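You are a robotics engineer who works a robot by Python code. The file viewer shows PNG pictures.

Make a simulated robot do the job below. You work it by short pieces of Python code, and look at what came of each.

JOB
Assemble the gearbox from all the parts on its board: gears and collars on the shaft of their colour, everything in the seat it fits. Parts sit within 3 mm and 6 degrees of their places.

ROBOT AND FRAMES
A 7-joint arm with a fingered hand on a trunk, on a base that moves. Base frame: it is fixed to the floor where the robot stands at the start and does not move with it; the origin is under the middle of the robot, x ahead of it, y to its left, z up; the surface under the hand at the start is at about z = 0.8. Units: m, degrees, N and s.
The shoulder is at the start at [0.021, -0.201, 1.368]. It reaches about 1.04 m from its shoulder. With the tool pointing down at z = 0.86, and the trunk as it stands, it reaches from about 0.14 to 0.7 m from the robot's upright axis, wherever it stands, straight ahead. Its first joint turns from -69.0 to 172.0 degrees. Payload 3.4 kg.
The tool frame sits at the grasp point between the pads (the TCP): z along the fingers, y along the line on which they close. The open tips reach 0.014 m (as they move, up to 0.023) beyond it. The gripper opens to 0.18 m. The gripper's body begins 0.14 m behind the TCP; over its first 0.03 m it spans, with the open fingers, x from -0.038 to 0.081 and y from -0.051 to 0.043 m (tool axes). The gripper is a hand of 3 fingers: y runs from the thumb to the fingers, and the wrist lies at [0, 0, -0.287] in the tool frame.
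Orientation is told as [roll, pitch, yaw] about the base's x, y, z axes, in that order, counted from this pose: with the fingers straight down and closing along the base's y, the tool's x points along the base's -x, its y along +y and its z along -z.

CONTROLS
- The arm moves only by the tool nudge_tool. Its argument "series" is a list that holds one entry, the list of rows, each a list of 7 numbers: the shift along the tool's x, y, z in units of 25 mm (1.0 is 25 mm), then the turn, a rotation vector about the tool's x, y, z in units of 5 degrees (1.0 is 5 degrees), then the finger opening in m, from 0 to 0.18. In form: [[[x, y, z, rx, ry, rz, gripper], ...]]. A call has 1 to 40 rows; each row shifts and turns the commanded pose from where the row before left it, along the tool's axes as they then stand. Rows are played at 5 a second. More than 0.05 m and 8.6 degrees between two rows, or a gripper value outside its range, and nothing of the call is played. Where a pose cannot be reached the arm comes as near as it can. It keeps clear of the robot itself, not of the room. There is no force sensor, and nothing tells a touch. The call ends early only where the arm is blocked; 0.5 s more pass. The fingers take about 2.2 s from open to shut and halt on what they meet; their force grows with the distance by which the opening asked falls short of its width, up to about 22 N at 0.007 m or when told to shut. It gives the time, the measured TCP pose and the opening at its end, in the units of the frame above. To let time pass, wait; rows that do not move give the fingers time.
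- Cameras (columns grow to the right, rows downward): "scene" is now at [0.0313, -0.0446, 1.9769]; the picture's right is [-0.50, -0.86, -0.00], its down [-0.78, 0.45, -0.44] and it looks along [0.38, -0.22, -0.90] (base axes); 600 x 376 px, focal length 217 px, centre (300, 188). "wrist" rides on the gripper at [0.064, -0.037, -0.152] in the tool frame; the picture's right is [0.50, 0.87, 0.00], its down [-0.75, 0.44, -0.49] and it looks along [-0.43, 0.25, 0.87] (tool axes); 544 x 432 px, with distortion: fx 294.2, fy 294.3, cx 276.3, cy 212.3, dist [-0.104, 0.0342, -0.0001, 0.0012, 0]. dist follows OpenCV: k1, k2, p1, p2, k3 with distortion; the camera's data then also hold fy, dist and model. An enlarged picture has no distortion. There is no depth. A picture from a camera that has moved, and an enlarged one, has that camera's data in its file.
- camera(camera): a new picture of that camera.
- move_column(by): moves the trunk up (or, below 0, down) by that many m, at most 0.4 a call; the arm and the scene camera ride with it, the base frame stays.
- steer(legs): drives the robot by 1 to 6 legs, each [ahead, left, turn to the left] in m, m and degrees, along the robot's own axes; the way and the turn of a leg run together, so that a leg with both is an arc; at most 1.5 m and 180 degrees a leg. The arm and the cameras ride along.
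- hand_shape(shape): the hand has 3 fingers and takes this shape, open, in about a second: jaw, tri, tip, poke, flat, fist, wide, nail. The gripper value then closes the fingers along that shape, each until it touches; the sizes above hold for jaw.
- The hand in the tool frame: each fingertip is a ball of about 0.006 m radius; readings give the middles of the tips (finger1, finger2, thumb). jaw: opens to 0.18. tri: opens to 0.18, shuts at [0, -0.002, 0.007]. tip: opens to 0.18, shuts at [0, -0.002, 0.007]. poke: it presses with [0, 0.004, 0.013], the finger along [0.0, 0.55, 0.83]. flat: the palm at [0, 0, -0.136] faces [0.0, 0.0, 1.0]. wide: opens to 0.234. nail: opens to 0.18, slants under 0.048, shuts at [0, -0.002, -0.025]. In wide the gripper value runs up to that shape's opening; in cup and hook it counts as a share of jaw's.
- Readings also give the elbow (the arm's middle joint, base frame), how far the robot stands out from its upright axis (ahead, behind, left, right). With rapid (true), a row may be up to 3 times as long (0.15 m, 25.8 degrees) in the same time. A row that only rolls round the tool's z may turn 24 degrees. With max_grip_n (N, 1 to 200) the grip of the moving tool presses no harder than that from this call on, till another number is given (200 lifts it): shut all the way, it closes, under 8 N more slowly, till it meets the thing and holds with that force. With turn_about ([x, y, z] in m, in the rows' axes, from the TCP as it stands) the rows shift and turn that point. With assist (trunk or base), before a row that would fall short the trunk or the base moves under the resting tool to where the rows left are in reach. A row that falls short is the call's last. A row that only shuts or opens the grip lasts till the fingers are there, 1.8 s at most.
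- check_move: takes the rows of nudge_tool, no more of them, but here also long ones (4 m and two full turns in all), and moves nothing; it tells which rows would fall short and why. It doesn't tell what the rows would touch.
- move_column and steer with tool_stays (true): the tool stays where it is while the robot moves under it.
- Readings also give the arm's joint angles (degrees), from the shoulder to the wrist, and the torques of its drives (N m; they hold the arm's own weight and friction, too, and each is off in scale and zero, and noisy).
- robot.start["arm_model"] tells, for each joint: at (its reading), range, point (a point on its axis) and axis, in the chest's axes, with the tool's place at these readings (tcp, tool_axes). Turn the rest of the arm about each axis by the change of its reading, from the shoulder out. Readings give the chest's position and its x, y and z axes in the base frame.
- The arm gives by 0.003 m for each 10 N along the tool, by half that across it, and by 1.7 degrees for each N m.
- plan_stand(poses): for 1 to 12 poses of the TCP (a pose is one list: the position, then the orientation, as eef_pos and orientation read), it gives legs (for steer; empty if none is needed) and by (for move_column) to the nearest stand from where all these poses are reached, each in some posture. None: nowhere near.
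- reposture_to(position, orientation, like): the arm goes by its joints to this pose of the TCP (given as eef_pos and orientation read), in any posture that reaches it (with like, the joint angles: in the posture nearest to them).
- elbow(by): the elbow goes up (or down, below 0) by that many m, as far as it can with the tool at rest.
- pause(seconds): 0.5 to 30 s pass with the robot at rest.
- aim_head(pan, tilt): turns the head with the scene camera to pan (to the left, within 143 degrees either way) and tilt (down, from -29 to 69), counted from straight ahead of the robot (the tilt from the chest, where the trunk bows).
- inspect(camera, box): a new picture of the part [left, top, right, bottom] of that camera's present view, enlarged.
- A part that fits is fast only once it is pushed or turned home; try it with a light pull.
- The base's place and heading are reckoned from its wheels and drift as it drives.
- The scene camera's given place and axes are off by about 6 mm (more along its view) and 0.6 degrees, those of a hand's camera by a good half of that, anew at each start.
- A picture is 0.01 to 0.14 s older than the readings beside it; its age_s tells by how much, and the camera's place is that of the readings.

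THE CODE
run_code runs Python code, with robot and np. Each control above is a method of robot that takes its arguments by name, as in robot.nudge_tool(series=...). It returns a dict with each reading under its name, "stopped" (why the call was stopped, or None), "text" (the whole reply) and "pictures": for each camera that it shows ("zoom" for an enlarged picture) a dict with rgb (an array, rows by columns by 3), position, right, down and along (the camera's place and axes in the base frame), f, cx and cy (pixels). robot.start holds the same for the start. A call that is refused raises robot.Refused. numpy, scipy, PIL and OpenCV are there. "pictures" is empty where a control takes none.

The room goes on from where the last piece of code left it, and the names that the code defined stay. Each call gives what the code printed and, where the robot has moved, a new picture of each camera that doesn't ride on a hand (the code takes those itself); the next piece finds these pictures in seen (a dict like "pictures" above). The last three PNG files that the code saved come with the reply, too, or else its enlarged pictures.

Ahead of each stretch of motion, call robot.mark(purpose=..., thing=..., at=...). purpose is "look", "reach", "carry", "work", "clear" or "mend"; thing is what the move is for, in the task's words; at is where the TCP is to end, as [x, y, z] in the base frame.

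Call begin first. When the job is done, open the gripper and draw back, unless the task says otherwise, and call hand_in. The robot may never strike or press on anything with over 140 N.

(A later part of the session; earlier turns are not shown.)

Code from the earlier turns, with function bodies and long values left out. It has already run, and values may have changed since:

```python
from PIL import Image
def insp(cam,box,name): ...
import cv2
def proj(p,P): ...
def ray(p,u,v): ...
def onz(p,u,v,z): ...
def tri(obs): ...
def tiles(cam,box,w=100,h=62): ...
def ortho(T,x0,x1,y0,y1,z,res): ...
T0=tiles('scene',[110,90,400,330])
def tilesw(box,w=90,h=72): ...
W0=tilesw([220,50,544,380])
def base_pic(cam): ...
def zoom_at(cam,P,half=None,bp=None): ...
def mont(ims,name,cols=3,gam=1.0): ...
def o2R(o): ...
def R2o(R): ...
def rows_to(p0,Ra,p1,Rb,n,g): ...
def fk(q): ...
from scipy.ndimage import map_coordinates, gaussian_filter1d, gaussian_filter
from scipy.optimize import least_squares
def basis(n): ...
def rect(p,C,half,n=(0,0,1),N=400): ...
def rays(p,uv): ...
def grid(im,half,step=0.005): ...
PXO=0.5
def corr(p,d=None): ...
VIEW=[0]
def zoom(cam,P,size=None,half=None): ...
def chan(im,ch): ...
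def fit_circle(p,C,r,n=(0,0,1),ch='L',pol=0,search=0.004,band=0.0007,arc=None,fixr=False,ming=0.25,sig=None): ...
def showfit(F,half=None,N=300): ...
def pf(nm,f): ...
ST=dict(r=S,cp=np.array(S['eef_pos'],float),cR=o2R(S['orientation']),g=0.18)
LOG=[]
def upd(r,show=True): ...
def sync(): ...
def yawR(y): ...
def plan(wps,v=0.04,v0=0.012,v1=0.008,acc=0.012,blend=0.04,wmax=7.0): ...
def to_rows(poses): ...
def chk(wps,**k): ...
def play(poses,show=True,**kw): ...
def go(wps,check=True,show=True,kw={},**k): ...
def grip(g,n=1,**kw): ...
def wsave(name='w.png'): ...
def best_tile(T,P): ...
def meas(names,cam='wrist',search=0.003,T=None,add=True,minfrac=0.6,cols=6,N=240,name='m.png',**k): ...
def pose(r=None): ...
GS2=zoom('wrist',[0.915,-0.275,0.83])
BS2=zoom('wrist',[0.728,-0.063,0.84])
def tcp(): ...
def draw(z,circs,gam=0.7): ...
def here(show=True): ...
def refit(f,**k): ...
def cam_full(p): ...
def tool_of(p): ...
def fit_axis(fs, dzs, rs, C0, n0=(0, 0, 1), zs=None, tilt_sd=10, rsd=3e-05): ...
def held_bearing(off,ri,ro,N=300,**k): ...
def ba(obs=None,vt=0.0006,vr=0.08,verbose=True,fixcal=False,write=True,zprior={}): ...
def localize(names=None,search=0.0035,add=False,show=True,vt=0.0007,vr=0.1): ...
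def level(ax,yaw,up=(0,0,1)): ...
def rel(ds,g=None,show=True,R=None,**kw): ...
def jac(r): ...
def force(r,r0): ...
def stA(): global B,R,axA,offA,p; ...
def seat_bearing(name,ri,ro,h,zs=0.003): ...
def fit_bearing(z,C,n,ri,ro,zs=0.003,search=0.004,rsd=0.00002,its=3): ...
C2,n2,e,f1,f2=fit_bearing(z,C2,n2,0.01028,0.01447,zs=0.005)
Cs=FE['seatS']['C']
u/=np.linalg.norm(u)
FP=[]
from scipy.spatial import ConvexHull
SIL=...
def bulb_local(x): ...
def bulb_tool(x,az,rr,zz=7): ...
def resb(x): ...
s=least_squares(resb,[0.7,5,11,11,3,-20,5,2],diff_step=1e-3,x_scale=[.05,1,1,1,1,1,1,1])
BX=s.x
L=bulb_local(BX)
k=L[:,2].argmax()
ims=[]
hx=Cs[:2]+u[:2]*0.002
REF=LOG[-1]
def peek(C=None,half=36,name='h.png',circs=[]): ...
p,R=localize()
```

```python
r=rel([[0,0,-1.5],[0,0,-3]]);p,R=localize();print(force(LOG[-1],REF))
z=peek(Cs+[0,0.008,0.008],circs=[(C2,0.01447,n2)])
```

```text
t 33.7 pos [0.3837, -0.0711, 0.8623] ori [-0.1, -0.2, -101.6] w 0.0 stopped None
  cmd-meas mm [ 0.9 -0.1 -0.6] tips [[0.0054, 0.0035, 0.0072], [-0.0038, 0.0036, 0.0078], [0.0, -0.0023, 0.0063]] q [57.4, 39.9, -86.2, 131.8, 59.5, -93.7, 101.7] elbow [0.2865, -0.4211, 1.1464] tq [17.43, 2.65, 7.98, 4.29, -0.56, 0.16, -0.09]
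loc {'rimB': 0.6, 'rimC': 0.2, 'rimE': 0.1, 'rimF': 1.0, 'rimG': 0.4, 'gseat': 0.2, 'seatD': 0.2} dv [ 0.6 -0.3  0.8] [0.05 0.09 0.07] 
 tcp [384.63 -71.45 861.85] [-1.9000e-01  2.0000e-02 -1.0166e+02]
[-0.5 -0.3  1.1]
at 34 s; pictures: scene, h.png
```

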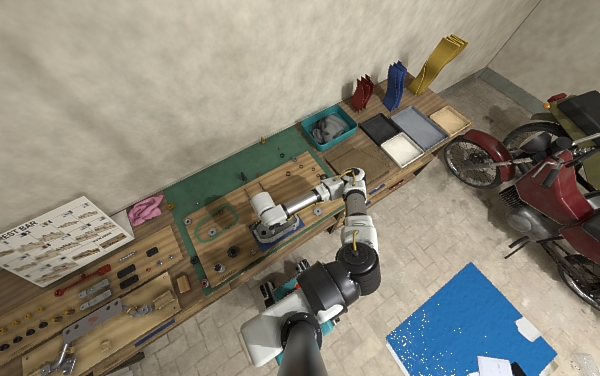

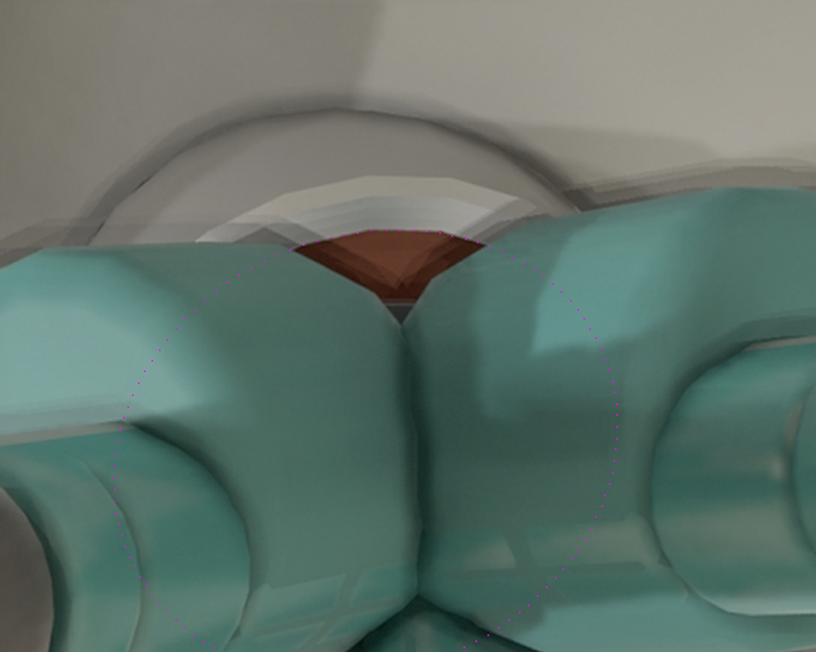

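```python
r=rel([[0,0,2.5],[0,0,2.5]],g=0.019)
r=rel([[0,0,-2],[0,0,-4.3]]);p,R=localize();print(force(LOG[-1],REF))
z=peek(Cs+[0,0.0,0.008],half=45,circs=[(C2,0.01447,n2)],name='h0.png')
```

```text
t 34.7 pos [0.3833, -0.0732, 0.8628] ori [-0.1, -0.2, -101.6] w 0.0195 stopped None
  cmd-meas mm [1.3 1.8 1.5] tips [[0.0136, 0.0079, 0.0079], [-0.0142, 0.0083, 0.0077], [-0.0007, -0.0167, 0.0069]] q [57.6, 40.0, -86.0, 132.0, 59.8, -93.8, 101.7] elbow [0.2878, -0.4263, 1.1476] tq [17.07, 3.38, 7.8, 4.82, -0.28, 0.01, 0.01]
t 35.4 pos [0.3838, -0.0728, 0.8627] ori [-0.1, -0.1, -101.6] w 0.02 stopped None
  cmd-meas mm [ 0.8  1.4 -2.7] tips [[0.0136, 0.0079, 0.0079], [-0.0142, 0.0083, 0.0077], [-0.0007, -0.0167, 0.0069]] q [57.4, 40.0, -86.1, 131.8, 59.5, -93.6, 101.6] elbow [0.2866, -0.425, 1.1444] tq [16.9, 4.14, 7.44, 3.11, -0.6, 0.03, -0.1]
loc {'rimB': 0.6, 'rimC': 0.1, 'rimD': 0.2, 'rimE': 0.2, 'rimF': 1.1, 'rimG': 0.3, 'dowN': 0.1, 'gseat': 0.2, 'seatD': 0.2} dv [ 0.6 -0.4  0.8] [0.02 0.09 0.09] 
 tcp [384.19 -71.24 861.89] [-2.2000e-01  5.0000e-02 -1.0163e+02]
[-1.5  0.4  4.4]
at 35 s; pictures: scene, h0.png
```

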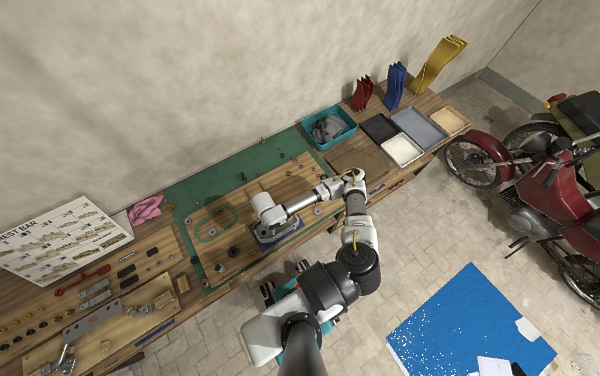

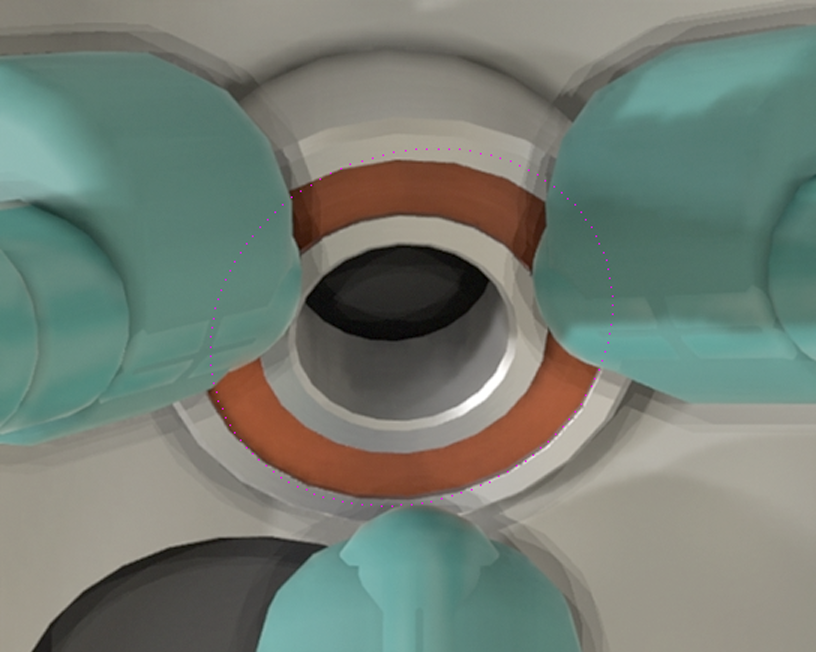

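```python
z=cam_full(zoom('wrist',Cs+[0,0,0.01],size=0.025))
C3,n3,e,f1,f2=fit_bearing(z,Cs+[0,0,0.0105],(0.05,0,1),0.01028,0.01447,zs=0.003,its=4)
print(np.round((C3-Cs)*1000,2),np.round(np.degrees(np.arcsin(n3[:2])),2),e,f1['frac'],f2['frac'],'bottom',np.round((C3-0.011*n3-Cs)*1000,2))
mont([draw(z,[(Cs,0.01756),(C3,0.01447,n3),(C3,0.01028,n3),(C3-0.010*n3,0.0175,n3)]),showfit([f1,f2],N=435)],'h1.png',cols=2)
```

```text
[ 0.82 -0.9   6.03] [ 8.32 -9.46] 0.06427688726192508 0.725 0.6166666666666667 bottom [-0.77  0.91 -4.7 ]
at 35 s; pictures: h1.png
```

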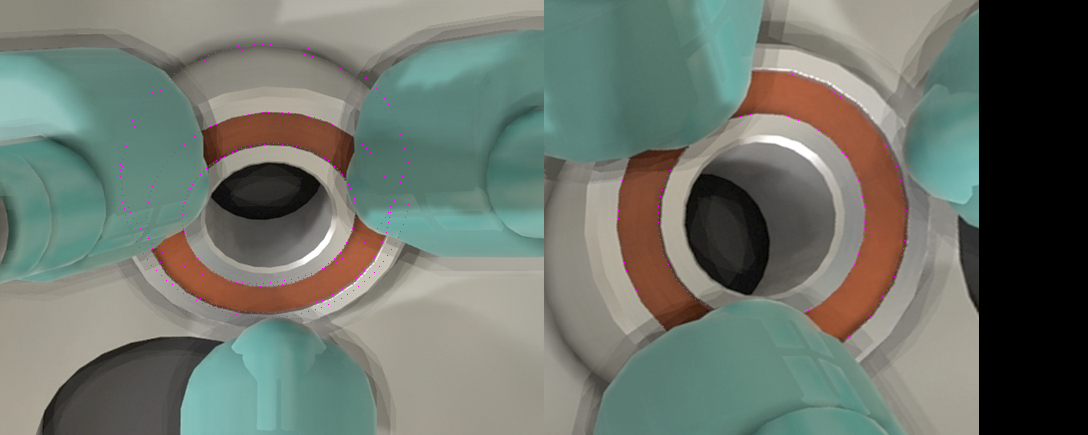

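```python
ST['cp']=ST['cp']-[0,0,0.0018];ST['cR']=yawR(-101.6)
hx=Cs[:2]+[0.0115,0.0062]
r=go([([p[0],p[1],0.867],None,0.016),([hx[0],hx[1],0.867],None,0.012),([hx[0],hx[1],0.8608],None,0.012)],v=0.006,v0=0.005,v1=0.003,blend=0.003)
cmd=ST['cp'].copy();p,R=localize();print(force(LOG[-1],REF),'short',np.round((p-cmd)*1000,2))
def stB(C,n,ri=0.01028,ro=0.01447,Cs=Cs,h=0.011):
    z=cam_full(zoom('wrist',C,size=0.028))
    try:
        C3,n3,e,f1,f2=fit_bearing(z,C,n,ri,ro,zs=0.002,its=4)
        print('top',np.round((C3-Cs)*1000,2),'tilt',np.round(np.degrees(np.arcsin(n3[:2])),2),round(e,3),round(f1['frac'],2),round(f2['frac'],2),'bottom',np.round((C3-h*n3-Cs)*1000,2))
    except Exception as ex: print(ex);C3,n3=C,n
    Image.fromarray(cv2.resize(draw(z,[(C3,ro,n3),(C3,ri,n3)]),None,fx=1.5,fy=1.5,interpolation=cv2.INTER_CUBIC)).save('h.png');return C3,n3
C3,n3=stB(C3,n3)
```

```text
t 36.6 pos [0.3921, -0.067, 0.861] ori [-0.1, -0.2, -101.6] w 0.0123 stopped None
  cmd-meas mm [ 2.   1.9 -0.2] tips [[0.0101, 0.0056, 0.007], [-0.0102, 0.0059, 0.0068], [-0.0003, -0.0124, 0.0059]] q [58.6, 38.8, -86.5, 130.0, 60.4, -93.2, 101.3] elbow [0.2954, -0.4149, 1.1481] tq [17.31, 2.11, 7.91, 3.9, -0.49, 0.16, -0.1]
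loc {'rimA': 0.1, 'rimB': 0.6, 'rimC': 0.1, 'rimE': 0.1, 'rimG': 0.2, 'dowF': 0.3, 'gseat': 0.2, 'seatD': 0.3} dv [ 1.  -1.6  0. ] [-0.02  0.06 -0.01] 
 tcp [394.06 -65.47 861.7 ] [-2.0000e-01  7.0000e-02 -1.0165e+02]
[-0.4 -0.3  1.7] short [ 0.   -0.33  0.9 ]
top [ 1.08 -0.45  6.66] tilt [10.98 -7.79] 0.058 0.52 0.47 bottom [-1.02  1.04 -4.04]
at 37 s; pictures: scene, h.png
```

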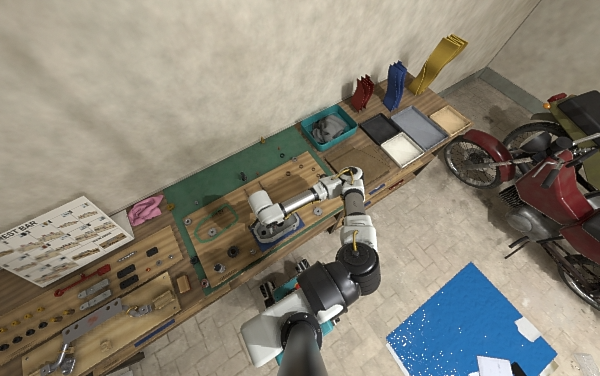

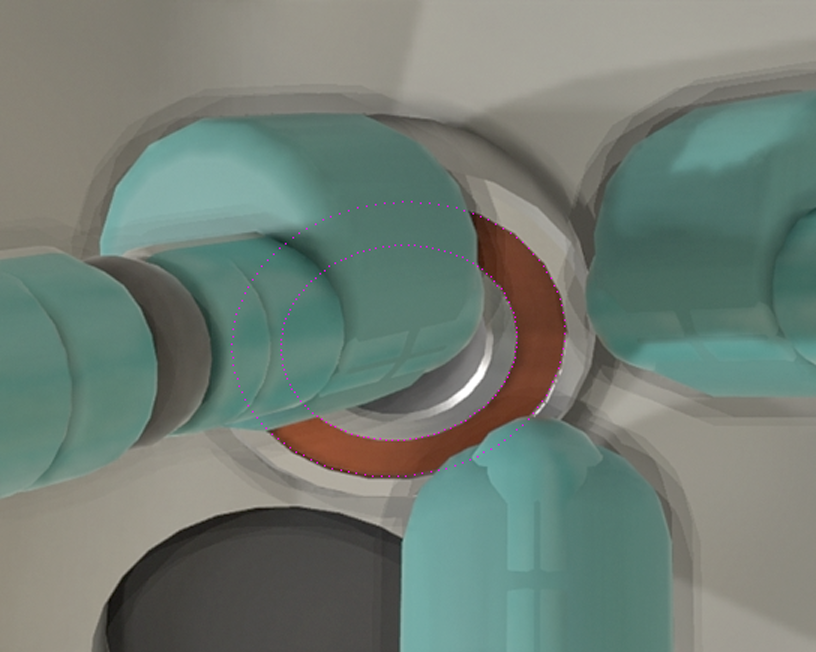

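```python
r=rel([[0,0,-1.0],[-0.9,0.65,-1.2],[-1.8,1.3,-1.2],[-2.7,1.9,-1.2]]);cmd=cmd+np.array([-2.7,1.9,-1.2])/1000
p,R=localize();print(force(LOG[-1],REF),'short',np.round((p-cmd)*1000,2));C3,n3=stB(C3,n3)
```

```text
t 38.0 pos [0.3925, -0.0657, 0.8621] ori [0.0, -0.2, -101.6] w 0.0097 stopped None
  cmd-meas mm [-1.1  2.1 -1.6] tips [[0.0101, 0.0056, 0.007], [-0.0102, 0.0059, 0.0068], [-0.0006, -0.0092, 0.0076]] q [58.5, 38.6, -86.5, 130.1, 60.2, -93.3, 101.5] elbow [0.2963, -0.418, 1.1505] tq [16.38, 1.32, 6.58, 4.11, 0.16, 0.56, -0.02]
loc {'rimA': 0.1, 'rimB': 0.6, 'rimC': 0.2, 'rimE': 0.1, 'rimF': 0.4, 'rimG': 0.2, 'dowF': 0.1, 'gseat': 0.2, 'seatD': 0.2} dv [-0.5 -0.2  0. ] [0.01 0.05 0.11] 
 tcp [393.08 -64.42 861.33] [-1.4000e-01  6.0000e-02 -1.0164e+02]
[ 1.2 -1.7  3.8] short [ 1.73 -1.19  1.73]
top [0.97 0.75 8.44] tilt [10.73 -4.42] 0.075 0.5 0.41 bottom [-1.07  1.6  -2.34]
at 38 s; pictures: scene, h.png
```

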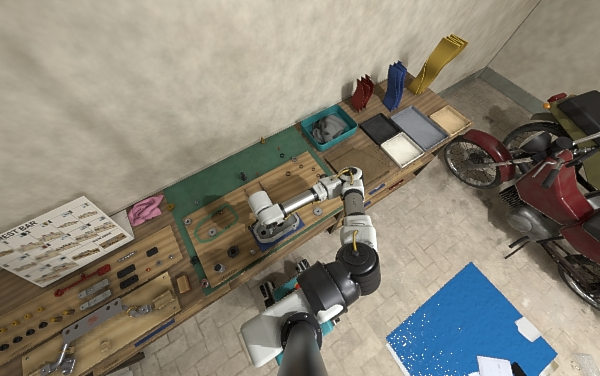

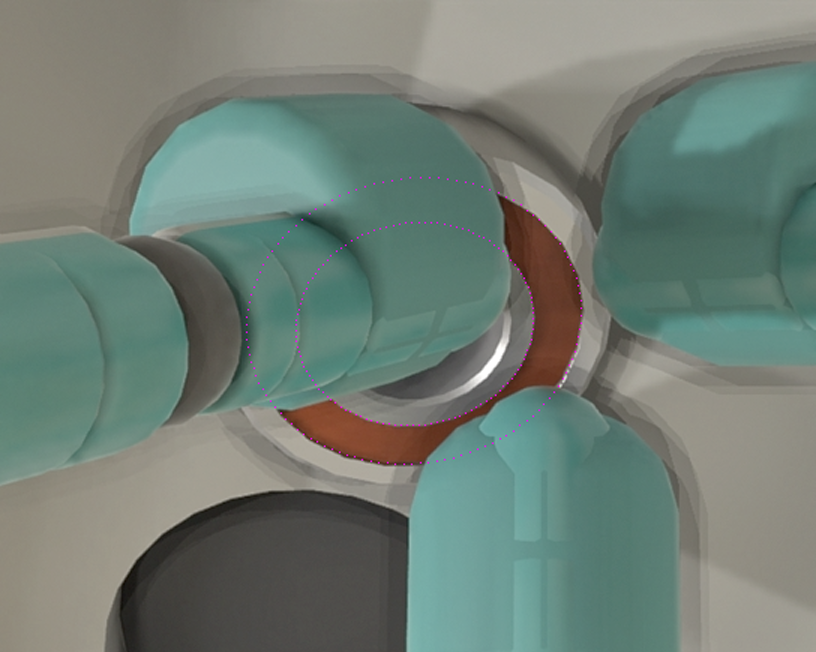

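```python
r=rel([[-1,0.4,0],[-2,0.8,0],[-3,1.2,0]]);cmd=cmd+np.array([-3,1.2,0])/1000
p,R=localize();print(force(LOG[-1],REF),'short',np.round((p-cmd)*1000,2));C3,n3=stB(C3,n3)
```

```text
t 39.1 pos [0.3902, -0.0629, 0.8618] ori [0.0, 0.1, -101.6] w 0.0109 stopped None
  cmd-meas mm [-0.1 -0.3 -0.5] tips [[0.0101, 0.0056, 0.007], [-0.0102, 0.0059, 0.0068], [-0.0008, -0.0115, 0.0072]] q [58.4, 38.5, -86.6, 130.5, 59.9, -93.5, 102.0] elbow [0.2949, -0.4149, 1.1435] tq [13.73, 2.17, 5.6, 5.23, 0.68, 0.52, 0.03]
loc {'rimA': 0.1, 'rimB': 0.6, 'rimC': 0.1, 'rimD': 0.2, 'rimE': 0.1, 'rimF': 0.5, 'rimG': 0.2, 'dowF': 0.1, 'gseat': 0.2, 'seatD': 0.3} dv [ 1.3  0.  -1. ] [-0.02  0.    0.07] 
 tcp [391.21 -62.85 862.09] [ 8.0000e-02  1.3000e-01 -1.0164e+02]
[ 2.9 -1.5  5.5] short [ 2.85 -0.82  2.49]
top [1.27 0.01 6.94] tilt [11.94 -4.09] 0.067 0.43 0.44 bottom [-1.01  0.79 -3.8 ]
at 39 s; pictures: scene, h.png
```

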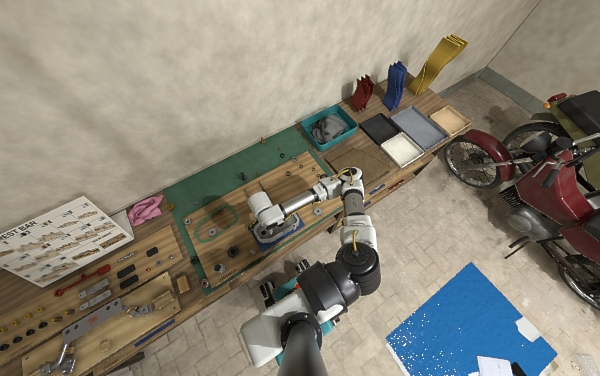

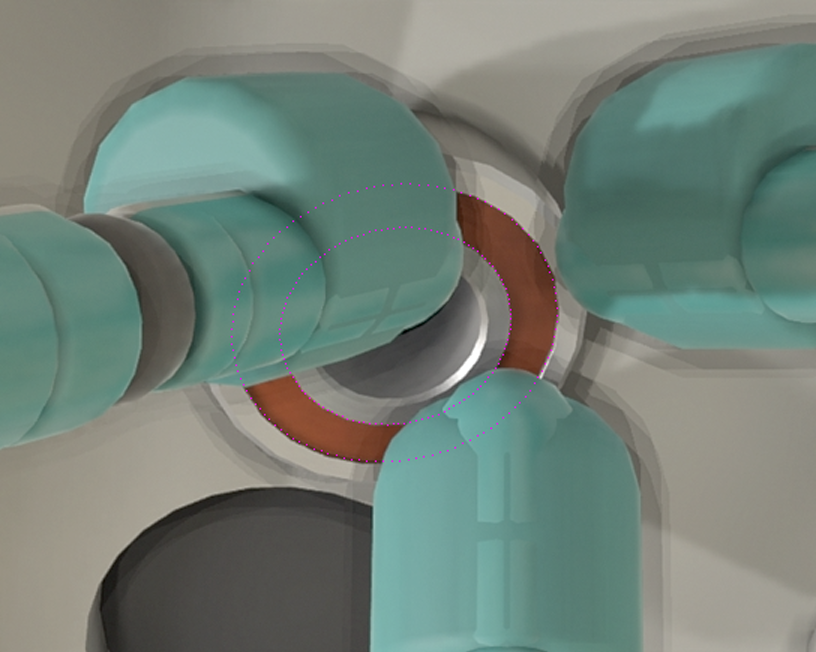

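```python
def side(z,C,az=None,w=0.03,z0=-0.005,z1=0.11,res=0.00015):
    # picture rectified on the upright plane through C that faces the camera
    d=np.array(C)-z['position'];d[2]=0;d/=np.linalg.norm(d);t=np.array([d[1],-d[0],0])
    A,Hh=np.meshgrid(np.arange(-w,w,res),np.arange(z1,z0,-res))
    uv=proj(z,np.array(C)+A[...,None]*t+Hh[...,None]*np.array([0,0,1.])).astype(np.float32)-PXO
    im=cv2.remap(z['rgb'],uv[...,0],uv[...,1],cv2.INTER_CUBIC);im=(255*(im/255.)**.65).astype(np.uint8)
    for h in np.arange(0,z1,0.01): im[int((z1-h)/res)-1,:12]=(255,255,0)
    return im
zs=cam_full(zoom('scene',[0.325,0.072,0.85],half=14));zs0=cam_full(best_tile(T0,[0.325,0.072,0.85]))
ims=[]
for zz in(zs,zs0):
    ims.append(grid(rect(zz,[0.325,0.068,0.903],0.04,N=500),0.04));ims.append(grid(rect(zz,[0.325,0.068,0.825],0.04,N=500),0.04))
mont(ims,'m.png',cols=4,gam=0.7)
zb=cam_full(best_tile(W0,[0.728,-0.063,0.84]))
mont([side(cam_full(Z0) if False else zb,[0.7265,-0.0635,0.797]),side(cam_full(BS2),[0.7265,-0.0635,0.797]),side(cam_full(GS2),[0.911,-0.273,0.797])],'m2.png',cols=3)
```

```text
at 39 s; pictures: m.png, m2.png
```

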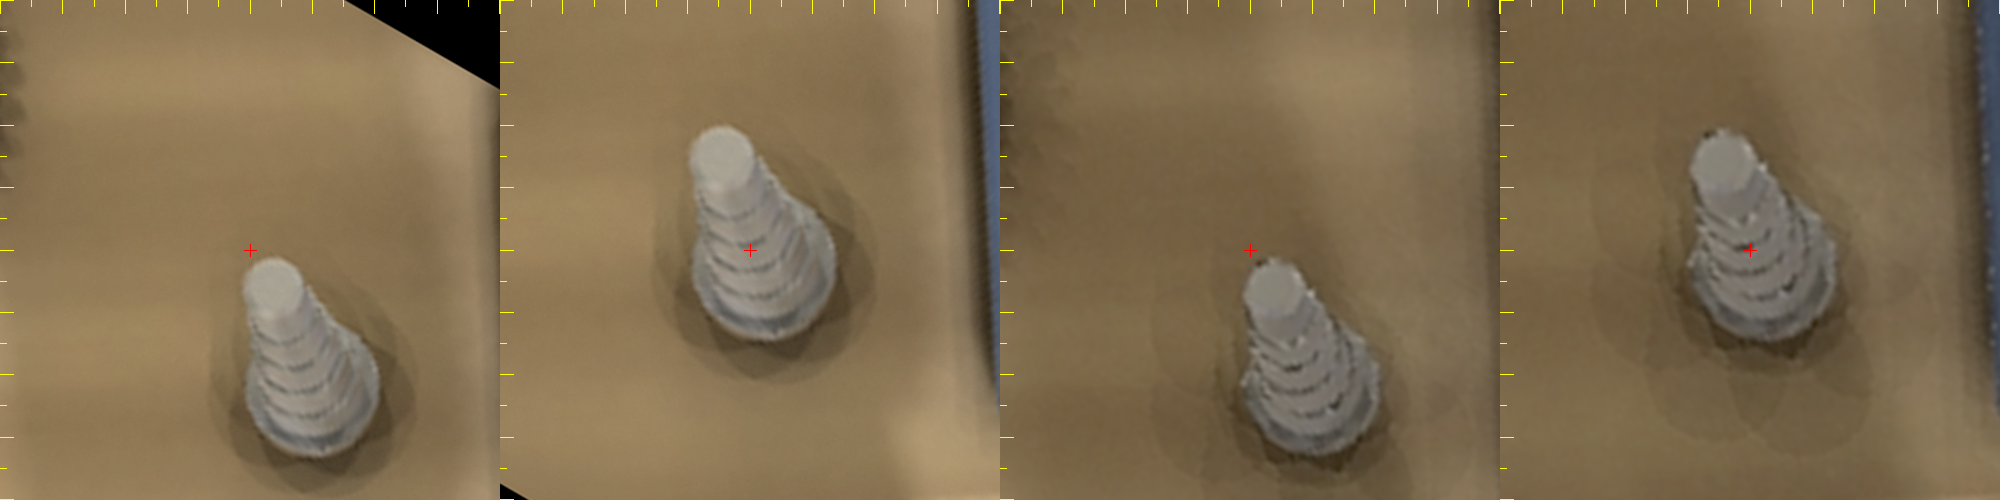

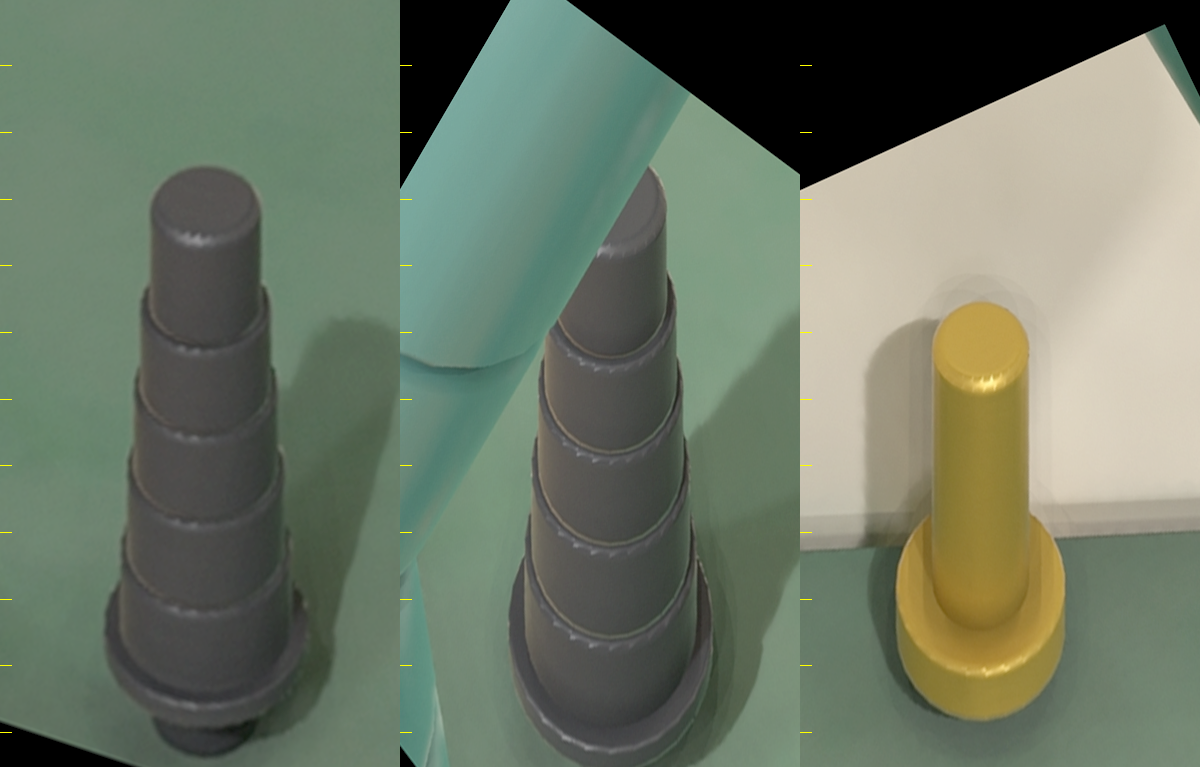

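```python
robot.mark(purpose='reach',thing='silver shaft',at=[0.3225,0.0657,0.851])
ST['cp']=cmd.copy();ST['cR']=yawR(-101.6)
r=go([([cmd[0]+0.002,cmd[1],0.895],None,0.02),([0.36,0.0,0.925],yawR(-75),0.04),([0.3225,0.0657,0.925],yawR(-60),0.04)],v0=0.008)
p,R=localize();wsave();print(np.round(ST['cp']*1000,1))
zz=cam_full(zoom('wrist',[0.3225,0.0657,0.85],half=50));zb=cam_full(zoom('wrist',Cs+[0,0,0.005],half=30))
mont([zz,zb],'m.png',cols=2,gam=0.7)
```

```text
t 41.6 pos [0.3212, 0.0649, 0.9269] ori [0.2, -0.3, -60.5] w 0.0389 stopped None
  cmd-meas mm [ 1.3  0.8 -1.9] tips [[0.0227, 0.0129, 0.0078], [-0.0224, 0.0134, 0.0073], [-0.0006, -0.0265, 0.0074]] q [66.6, 18.5, -89.8, 133.3, 68.0, -100.4, 83.1] elbow [0.3655, -0.2927, 1.1653] tq [18.55, -1.31, 8.36, 3.17, -0.53, 0.15, -0.09]
loc {'rimC': 0.2, 'rimE': 0.2, 'rimG': 0.4, 'dowF': 0.1, 'gseat': 0.2, 'seatD': 0.2} dv [ 0.9 -0.3  0.2] [0.01 0.02 0.08] 
 tcp [323.13  65.64 925.39] [  0.1   -0.19 -60.41]
[323.1  65.6 925.4]
at 42 s; pictures: scene, w.png, m.png
```

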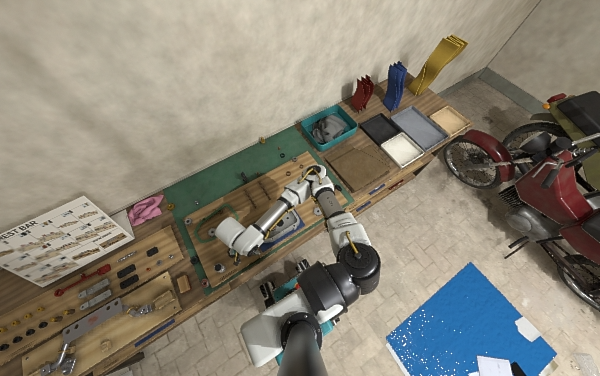

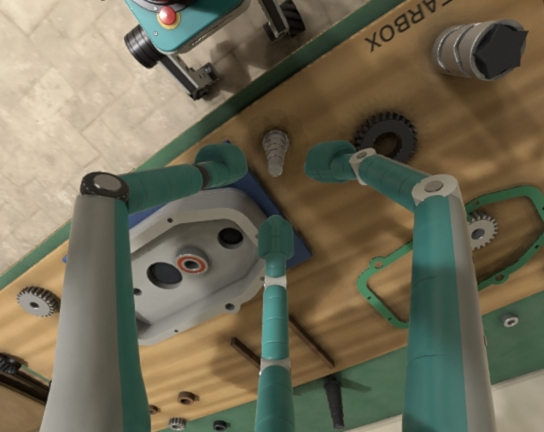

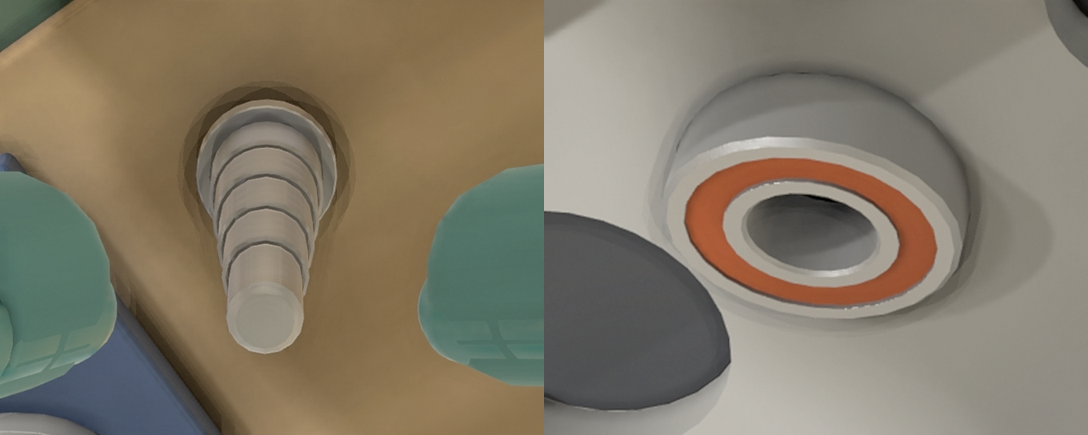

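```python
def alltiles(box=[0,0,544,432]):
    T=tilesw(box)
    for t in T: t['cam']='wrist';t['view']=('wrist',VIEW[0])
    return T
W1=alltiles()
C3,n3,e,f1,f2=fit_bearing(zb,Cs+[0.0013,0,0.0068],(0.22,-0.06,1),0.01028,0.01447,zs=0.003,its=4)
print('top',np.round((C3-Cs)*1000,2),'tilt',np.round(np.degrees(np.arcsin(n3[:2])),2),round(e,3),f1['frac'],f2['frac'])
ft=fit_circle(zz,[0.3225,0.0657,0.889],0.0048,pol=-1,search=0.003,arc=[-120,60],band=0.0005);pf('top',ft)
ax=ft['C'].copy()
mont([side(zz,[ax[0],ax[1],0.811],w=0.02,z0=-0.03,z1=0.1,res=0.00012),showfit(ft)],'m.png',cols=2)
```

```text
top [ 0.8  -0.07  6.79] tilt [11.28 -7.  ] 0.133 0.925 0.9666666666666667
top [322.42  65.86 889.  ] r 4.92 rms 0.028 frac 1.0
at 42 s; pictures: m.png
```

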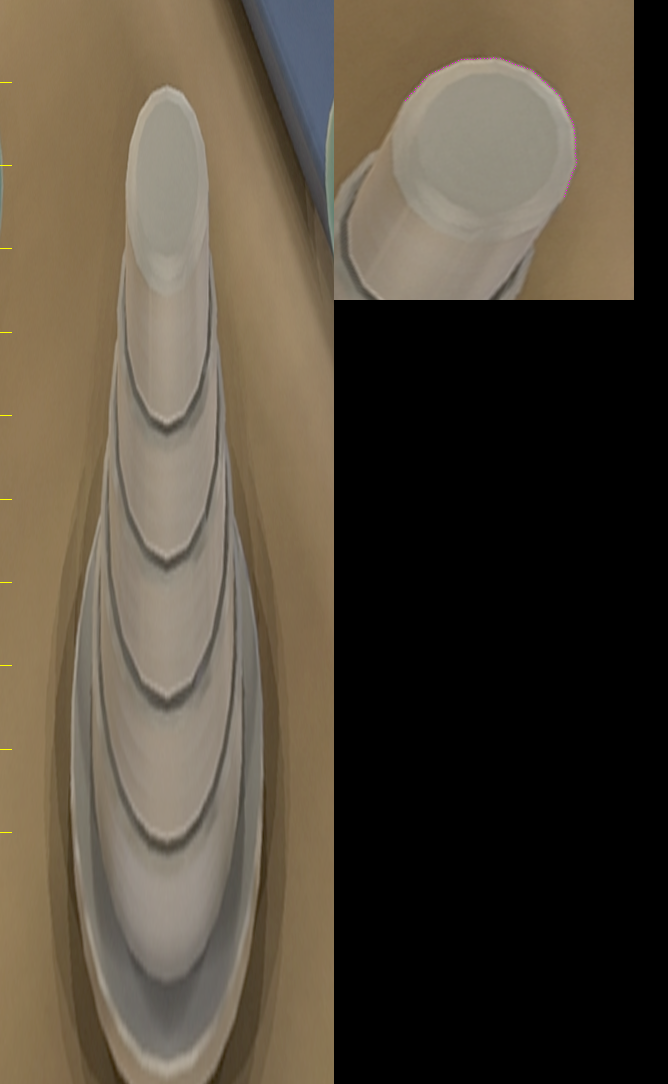

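View /workdir/runs/start0/m.png

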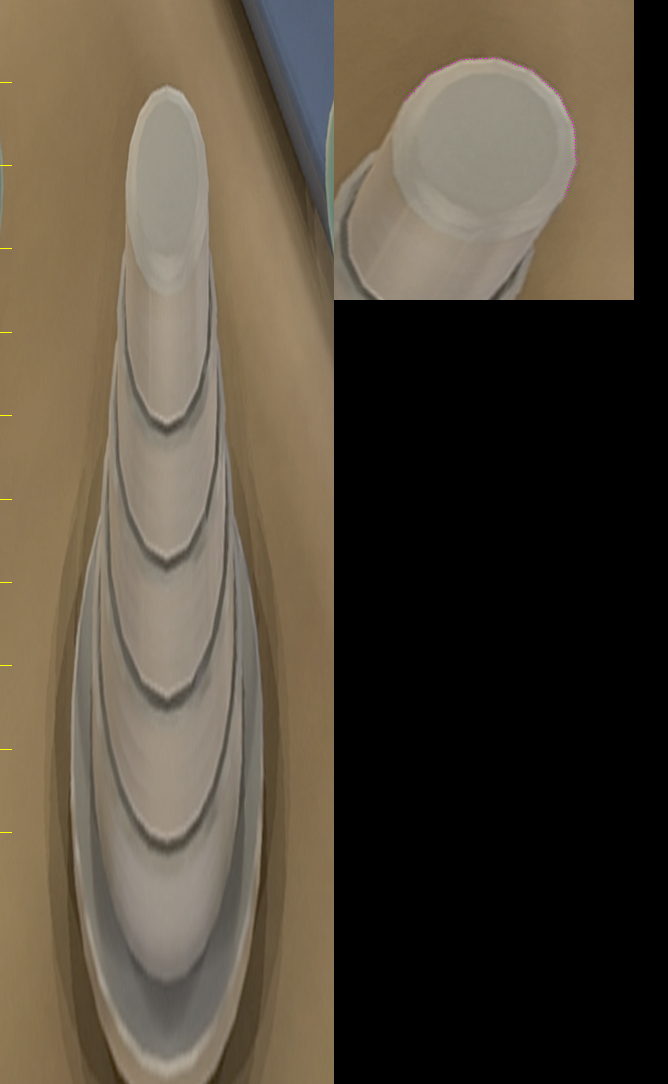

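```python
def scan_hr(z,base,hs,rs,n=(0,0,1),pol=-1,span=75,ch='L',far=False,e=0.00012):
    a,b,n=basis(n);base=np.array(base);d=z['position']-base;az=np.arctan2(d@b,d@a)+(np.pi if far else 0)
    th=az+np.radians(np.arange(-span,span+1,3.));D=np.cos(th)[:,None]*a+np.sin(th)[:,None]*b;I=chan(z['rgb'],ch)
    H_,R_=np.meshgrid(hs,rs,indexing='ij')
    def s(dr):
        uv=proj(z,base+H_[...,None,None]*n+(R_[...,None,None]+dr)*D)-PXO;return map_coordinates(I,[uv[...,1],uv[...,0]],order=1,mode='nearest')
    g=(s(e)-s(-e))*pol;g=(np.sign(g)*np.sqrt(np.abs(g))).mean(-1);k=np.unravel_index(g.argmax(),g.shape)
    return H_[k],R_[k],g[k]
base=np.array([ax[0],ax[1],0.811]);TS_=[]
for h0,r0 in((0.066,0.0055),(0.053,0.0065),(0.040,0.0075),(0.027,0.0085),(0.013,0.0115)):
    h,r_,g=scan_hr(zz,base,h0+np.arange(-0.004,0.004,0.0001),r0+np.arange(-0.001,0.001,0.00004));TS_.append((h,r_,-1));print(round(h*1000,2),round(r_*1000,2),round(g,2))
r=go([([ax[0],ax[1],0.87],yawR(-60),0.034),([ax[0],ax[1],0.8515],yawR(-60),0.030)])
cmd=ST['cp'].copy();p,R=localize();print('short',np.round((p-cmd)*1000,2))
z2=cam_full(zoom('wrist',base+[0,0,0.045],half=80))
for h0,r0,_ in TS_:
    h,r_,g=scan_hr(z2,base,h0+np.arange(-0.004,0.004,0.0001),r0+np.arange(-0.001,0.001,0.00004));print(round(h*1000,2),round(r_*1000,2),round(g,2))
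ft=fit_circle(z2,ax,0.0049,pol=0,search=0.002,arc=[-120,60],band=0.0005);pf('top',ft)
mont([draw(z2,[(base+[0,0,h],r_) for h,r_,_ in TS_]+[(ax,0.00492)])],'h.png',cols=1)
```

```text
63.6 4.94 7.04
51.7 5.94 6.88
39.8 6.94 6.49
27.6 7.94 6.65
12.3 11.42 7.01
t 43.0 pos [0.3224, 0.0658, 0.8516] ori [0.1, 0.0, -59.9] w 0.0294 stopped None
  cmd-meas mm [ 0.   0.1 -0.1] tips [[0.018, 0.0113, 0.0079], [-0.0178, 0.0098, 0.0066], [0.0002, -0.0208, 0.0065]] q [60.9, 19.3, -96.7, 127.9, 57.8, -94.8, 78.9] elbow [0.3447, -0.2973, 1.1291] tq [18.13, -0.25, 7.93, 5.19, -0.52, 0.16, -0.02]
loc {'rimB': 0.4, 'rimC': 0.2, 'rimF': 0.1, 'rimG': 0.3, 'dowN': 0.2, 'dowF': 0.2, 'seatD': 0.3} dv [2.3 1.3 0.9] [-0.04 -0.01  0.06] 
 tcp [322.35  65.88 851.2 ] [ 3.000e-02 -3.000e-02 -5.985e+01]
short [-0.06  0.03 -0.3 ]
63.2 4.94 6.25
51.1 5.9 6.45
39.2 6.94 6.64
27.2 7.98 6.78
11.8 11.46 6.99
top [322.22  65.98 889.  ] r 4.93 rms 0.028 frac 1.0
at 43 s; pictures: scene, h.png
```

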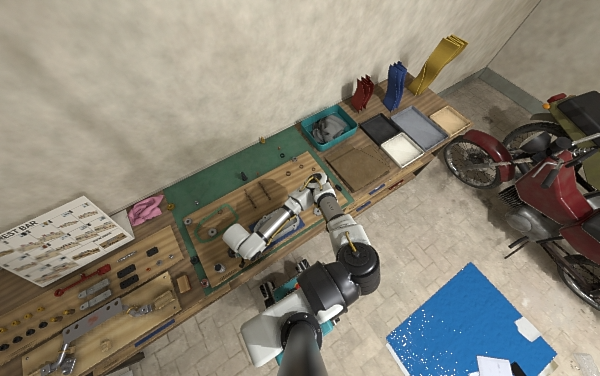

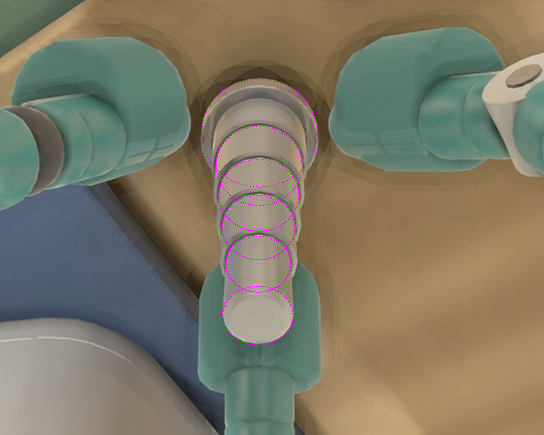

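```python
TPL_S=[(0.0634,0.00494,-1,False),(0.0514,0.00593,-1,False),(0.0395,0.00694,-1,False),(0.0274,0.00796,-1,False),(0.0121,0.01144,0,False),(0.078,0.00492,0,True)]
def fit_shaft(z,base,n,TPL,zs=0.0007,its=3,search=0.003,skip=()):
    base=np.array(base,float);b0=base.copy();n=np.array(n,float)/np.linalg.norm(n);I=chan(z['rgb'],'L')
    a,b,n=basis(n);T=[t for i,t in enumerate(TPL) if i not in skip]
    def arcs(base,n):
        a,b,n=basis(n);d=z['position']-base;return np.degrees(np.arctan2(d@b,d@a))
    # coarse search over shift and tilt
    az=arcs(base,n);pts=[];nr=[];pl=[];hh=[]
    for h,r,pol,far in T:
        th=np.radians(az+(180 if far else 0)+np.arange(-75,76,7.5));D=np.cos(th)[:,None]*a+np.sin(th)[:,None]*b
        pts.append(base+h*n+r*D);nr.append(D);pl+= [pol]*len(th);hh+=[h]*len(th)
    pts=np.concatenate(pts);nr=np.concatenate(nr);pl=np.array(pl);hh=np.array(hh);hm=hh.mean();best=(-1e9,)
    s=np.arange(-search,search+1e-9,0.0002);A,B_=np.meshgrid(s,s,indexing='ij');sh=A[...,None]*a+B_[...,None]*b
    for ta in np.radians(np.arange(-4,4.1,0.5)):
        for tb in np.radians(np.arange(-4,4.1,0.5)):
            P=pts+(hh-hm)[:,None]*(ta*a+tb*b)+sh[:,:,None]
            f=lambda Q:map_coordinates(I,(proj(z,Q)-PXO)[...,::-1].reshape(-1,2).T,order=1,mode='nearest').reshape(Q.shape[:-1])
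            g=f(P+nr*0.0002)-f(P-nr*0.0002);g=np.where(pl==0,np.abs(g),g*pl);g=(np.sign(g)*np.sqrt(np.abs(g))).mean(-1);k=np.unravel_index(g.argmax(),g.shape)
            if g[k]>best[0]: best=(g[k],sh[k],ta*a+tb*b)
    base=base+best[1]-hm*best[2];n=n+best[2];n/=np.linalg.norm(n)
    for it in range(its):
        az=arcs(base,n);fs=[];TT=[]
        for t in T:
            h,r,pol,far=t;c=az+(180 if far else 0)
            try: f=fit_circle(z,base+h*n,r,n=n,pol=pol,search=0,band=0.0003,arc=[c-80,c+80],fixr=True,sig=0.00008)
            except Exception: continue
            if f['frac']>0.4: fs.append(f);TT.append(t)
        base=base-n*((base-b0)@n)
        base,n,rs,e=fit_axis(fs,[t[0] for t in TT],[t[1] for t in TT],base,n,zs=zs,rsd=0.00003)
    return base,n,e,len(fs)
def held_shaft(off,axs,TPL,name='h.png',size=0.045,hmid=0.045,**k):
    p,R=ST['cp'],ST['cR'];z=cam_full(zoom('wrist',p+R@(off+hmid*axs),size=size));p,R=tool_of(z)
    B,n,e,k_=fit_shaft(z,p+R@off,R@axs,TPL,**k)
    Image.fromarray(draw(z,[(B+t[0]*n,t[1],n) for t in TPL])).save(name)
    print('tip in hand mm',np.round(R.T@(B-p)*1000,2),'axis deg',np.round(np.degrees(R.T@n)[:2],2),'rms',round(e,3),k_)
    return R.T@(B-p),R.T@n
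r=grip(0.0,max_grip_n=18);p,R=localize()
offS,axS=held_shaft(R.T@(base-p),np.array([0,0,-1.]),TPL_S,name='h0.png')
robot.mark(purpose='carry',thing='silver shaft',at=[0.39,-0.075,0.88])
Rg=level(axS,-60,up=n3);pg=C3+n3*0.022-Rg@offS;print(pg,R2o(Rg))
wp_=[(p+[0,0,0.075],R),([0.37,-0.03,0.935],None),(pg+0.02*n3,Rg),(pg,Rg)]
print(chk(wp_))
```

```text
t 44.5 pos [0.3223, 0.0658, 0.8513] ori [0.1, 0.0, -59.9] w 0.0113 stopped None
  cmd-meas mm [ 0.1  0.1 -0.1] tips [[0.0107, 0.006, 0.0067], [-0.0093, 0.0061, 0.0072], [-0.0003, -0.0104, 0.0052]] q [60.9, 19.3, -96.8, 128.0, 57.7, -94.8, 78.9] elbow [0.3447, -0.2973, 1.1291] tq [19.01, -1.05, 8.65, 4.94, -0.53, 0.06, -0.04]
loc {'rimB': 0.4, 'rimD': 0.4, 'rimF': 0.1, 'rimG': 0.3, 'dowN': 0.1, 'dowF': 0.1, 'seatD': 0.2} dv [2.3 1.3 1. ] [-0.06 -0.02  0.09] 
 tcp [322.33  65.79 850.69] [ 6.000e-02 -3.000e-02 -5.989e+01]
tip in hand mm [5.800e-01 4.000e-02 4.051e+01] axis deg [-0.19  2.28] rms 0.04 6
[ 0.394379   -0.08022166  0.9053101 ] [ -4.12875119  11.51554397 -60.86380518]
every row is in reach
at 45 s; pictures: scene, h0.png
```

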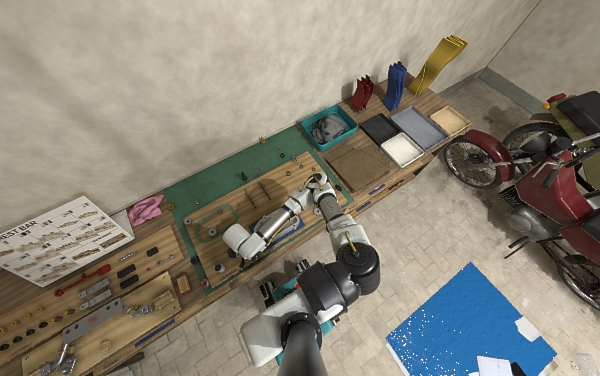

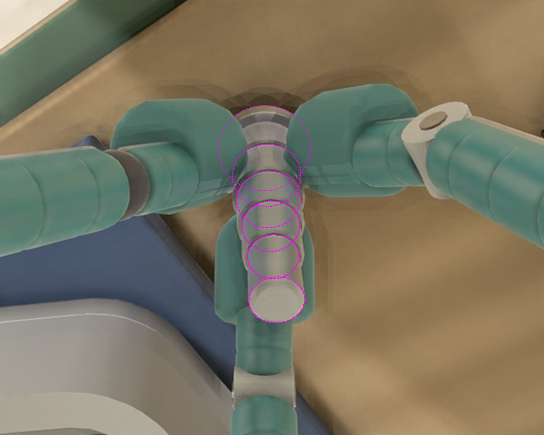

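```python
pg=C3+n3*0.035-Rg@offS
r=go([(p+[0,0,0.07],R),([0.365,-0.02,0.935],None),(pg,Rg)],v0=0.006)
cmd=ST['cp'].copy();p,R=localize();print('short',np.round((p-cmd)*1000,2));wsave()
offS,axS=held_shaft(offS,axS,TPL_S,name='h0.png')
z=cam_full(zoom('wrist',C3,size=0.025))
f1b=fit_circle(z,C3,0.01028,n=n3,ch='RB',pol=1,search=0.002,band=0.0007,fixr=True);f2b=fit_circle(z,f1b['C'],0.01447,n=n3,ch='RB',pol=-1,search=0,band=0.0007,fixr=True);pf('i',f1b);pf('o',f2b)
C4,n4,rs,e=fit_axis([f1,f2,f1b,f2b],[0]*4,[0.01028,0.01447]*2,C3,n3,rsd=0.00005)
print('top',np.round((C4-Cs)*1000,2),'tilt',np.round(np.degrees(np.arcsin(n4[:2])),2),e)
Image.fromarray(draw(z,[(C4,0.01447,n4),(C4,0.01028,n4)])).save('h.png')
```

```text
t 46.7 pos [0.3967, -0.083, 0.9201] ori [-4.1, 11.7, -60.5] w 0.0116 stopped None
  cmd-meas mm [ 0.2  1.2 -2.1] tips [[0.0096, 0.0071, 0.0062], [-0.0099, 0.0056, 0.0071], [-0.0003, -0.0104, 0.0052]] q [65.2, 45.7, -80.0, 128.7, 81.4, -88.0, 51.2] elbow [0.2882, -0.4551, 1.1981] tq [19.14, 3.42, 9.4, 2.94, -0.31, 0.19, -0.07]
loc {'rimA': 0.1, 'rimC': 0.2, 'rimD': 0.2, 'rimE': 0.1, 'rimF': 0.1, 'rimG': 0.2, 'dowN': 0.2, 'dowF': 0.2, 'seatD': 0.2} dv [0.3 0.2 1.1] [-0.1   0.13 -0.02] 
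 tcp [397.36 -82.78 918.48] [ -4.12  11.71 -60.6 ]
short [ 0.43 -0.97  0.52]
tip in hand mm [ 0.35 -0.08 40.7 ] axis deg [-0.47  3.15] rms 0.053 4
i [383.68 -71.87 844.31] r 10.28 rms 0.042 frac 0.79
o [383.67 -71.86 844.31] r 14.47 rms 0.059 frac 0.69
top [ 1.16 -0.55  6.14] tilt [11.28 -6.98] 0.09319926643401837
at 47 s; pictures: scene, w.png, h0.png, h.png
```

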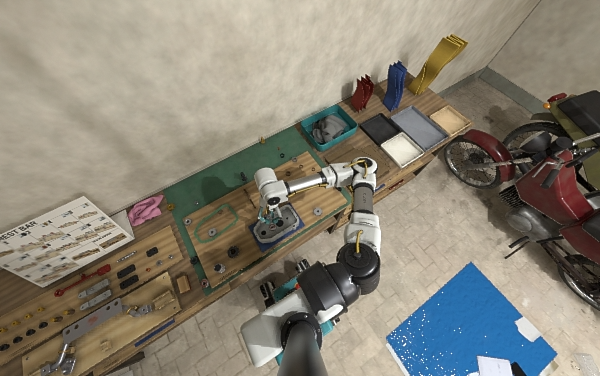

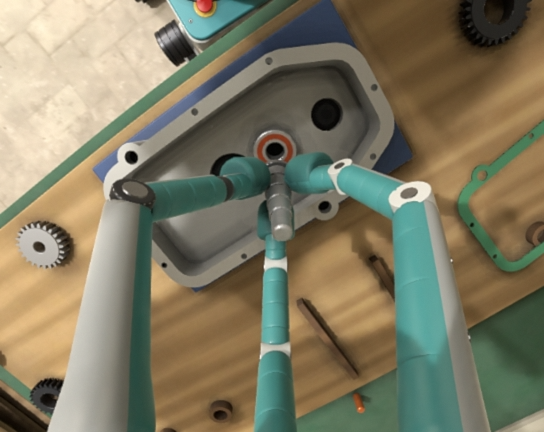

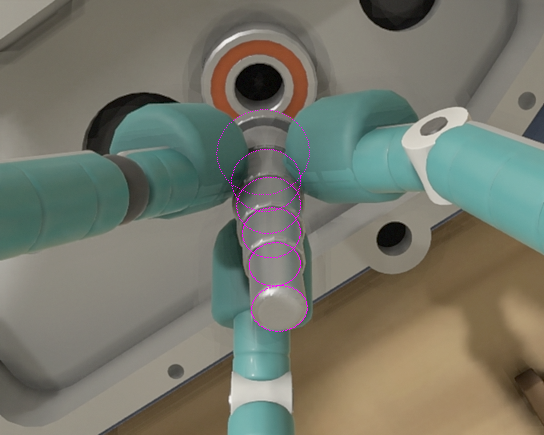

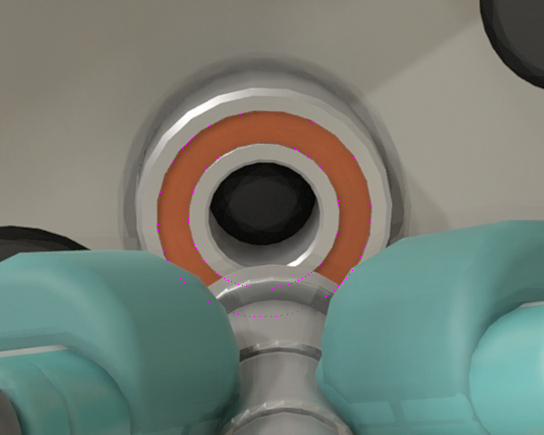

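```python
Rg=level(axS,-60,up=n4);pg=C4+n4*0.002-Rg@offS
r=go([(pg+0.012*n4,Rg),(pg,Rg)],v1=0.004,v=0.015)
cmd=ST['cp'].copy();p,R=localize();print('short',np.round((p-cmd)*1000,2));REF=LOG[-1]
offS,axS=held_shaft(offS,axS,TPL_S,name='h0.png',size=0.035)
def rep_tip(C,n):
    B=p+R@offS;d=B-C;print('tip-target lateral',np.round((d-n*(d@n))*1000,2),'along',round(d@n*1000,2),'shaft tilt',np.round(np.degrees(np.arcsin((R@axS)[:2])),2));return B
B=rep_tip(C4,n4)
z=peek(C4,half=30,circs=[(B+0.0121*(R@axS),0.01144,R@axS),(C4,0.01447,n4)])
```

```text
t 47.9 pos [0.3901, -0.0793, 0.8844] ori [-3.5, 11.3, -61.1] w 0.0115 stopped None
  cmd-meas mm [0.1 1.1 1.1] tips [[0.0096, 0.0071, 0.0062], [-0.0099, 0.0056, 0.0071], [-0.0003, -0.0104, 0.0052]] q [62.9, 45.5, -83.5, 128.6, 76.1, -84.7, 52.1] elbow [0.282, -0.453, 1.1826] tq [18.98, 3.78, 8.71, 4.18, -0.4, 0.35, -0.09]
loc {'rimC': 0.2, 'rimD': 0.1, 'rimE': 0.1, 'rimF': 0.1, 'dowN': 0.2, 'dowF': 0.2, 'gseat': 0.2, 'seatD': 0.2} dv [1.1 0.9 0.4] [-0.02 -0.01  0.08] 
 tcp [389.98 -77.83 884.68] [ -3.38  11.42 -61.08]
short [-0.24  0.33 -0.83]
tip in hand mm [ 0.34  0.05 41.25] axis deg [-0.74  3.22] rms 0.045 6
tip-target lateral [-0.03  0.4   0.06] along 0.56 shaft tilt [11.64 -7.34]
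at 48 s; pictures: scene, h0.png, h.png
```

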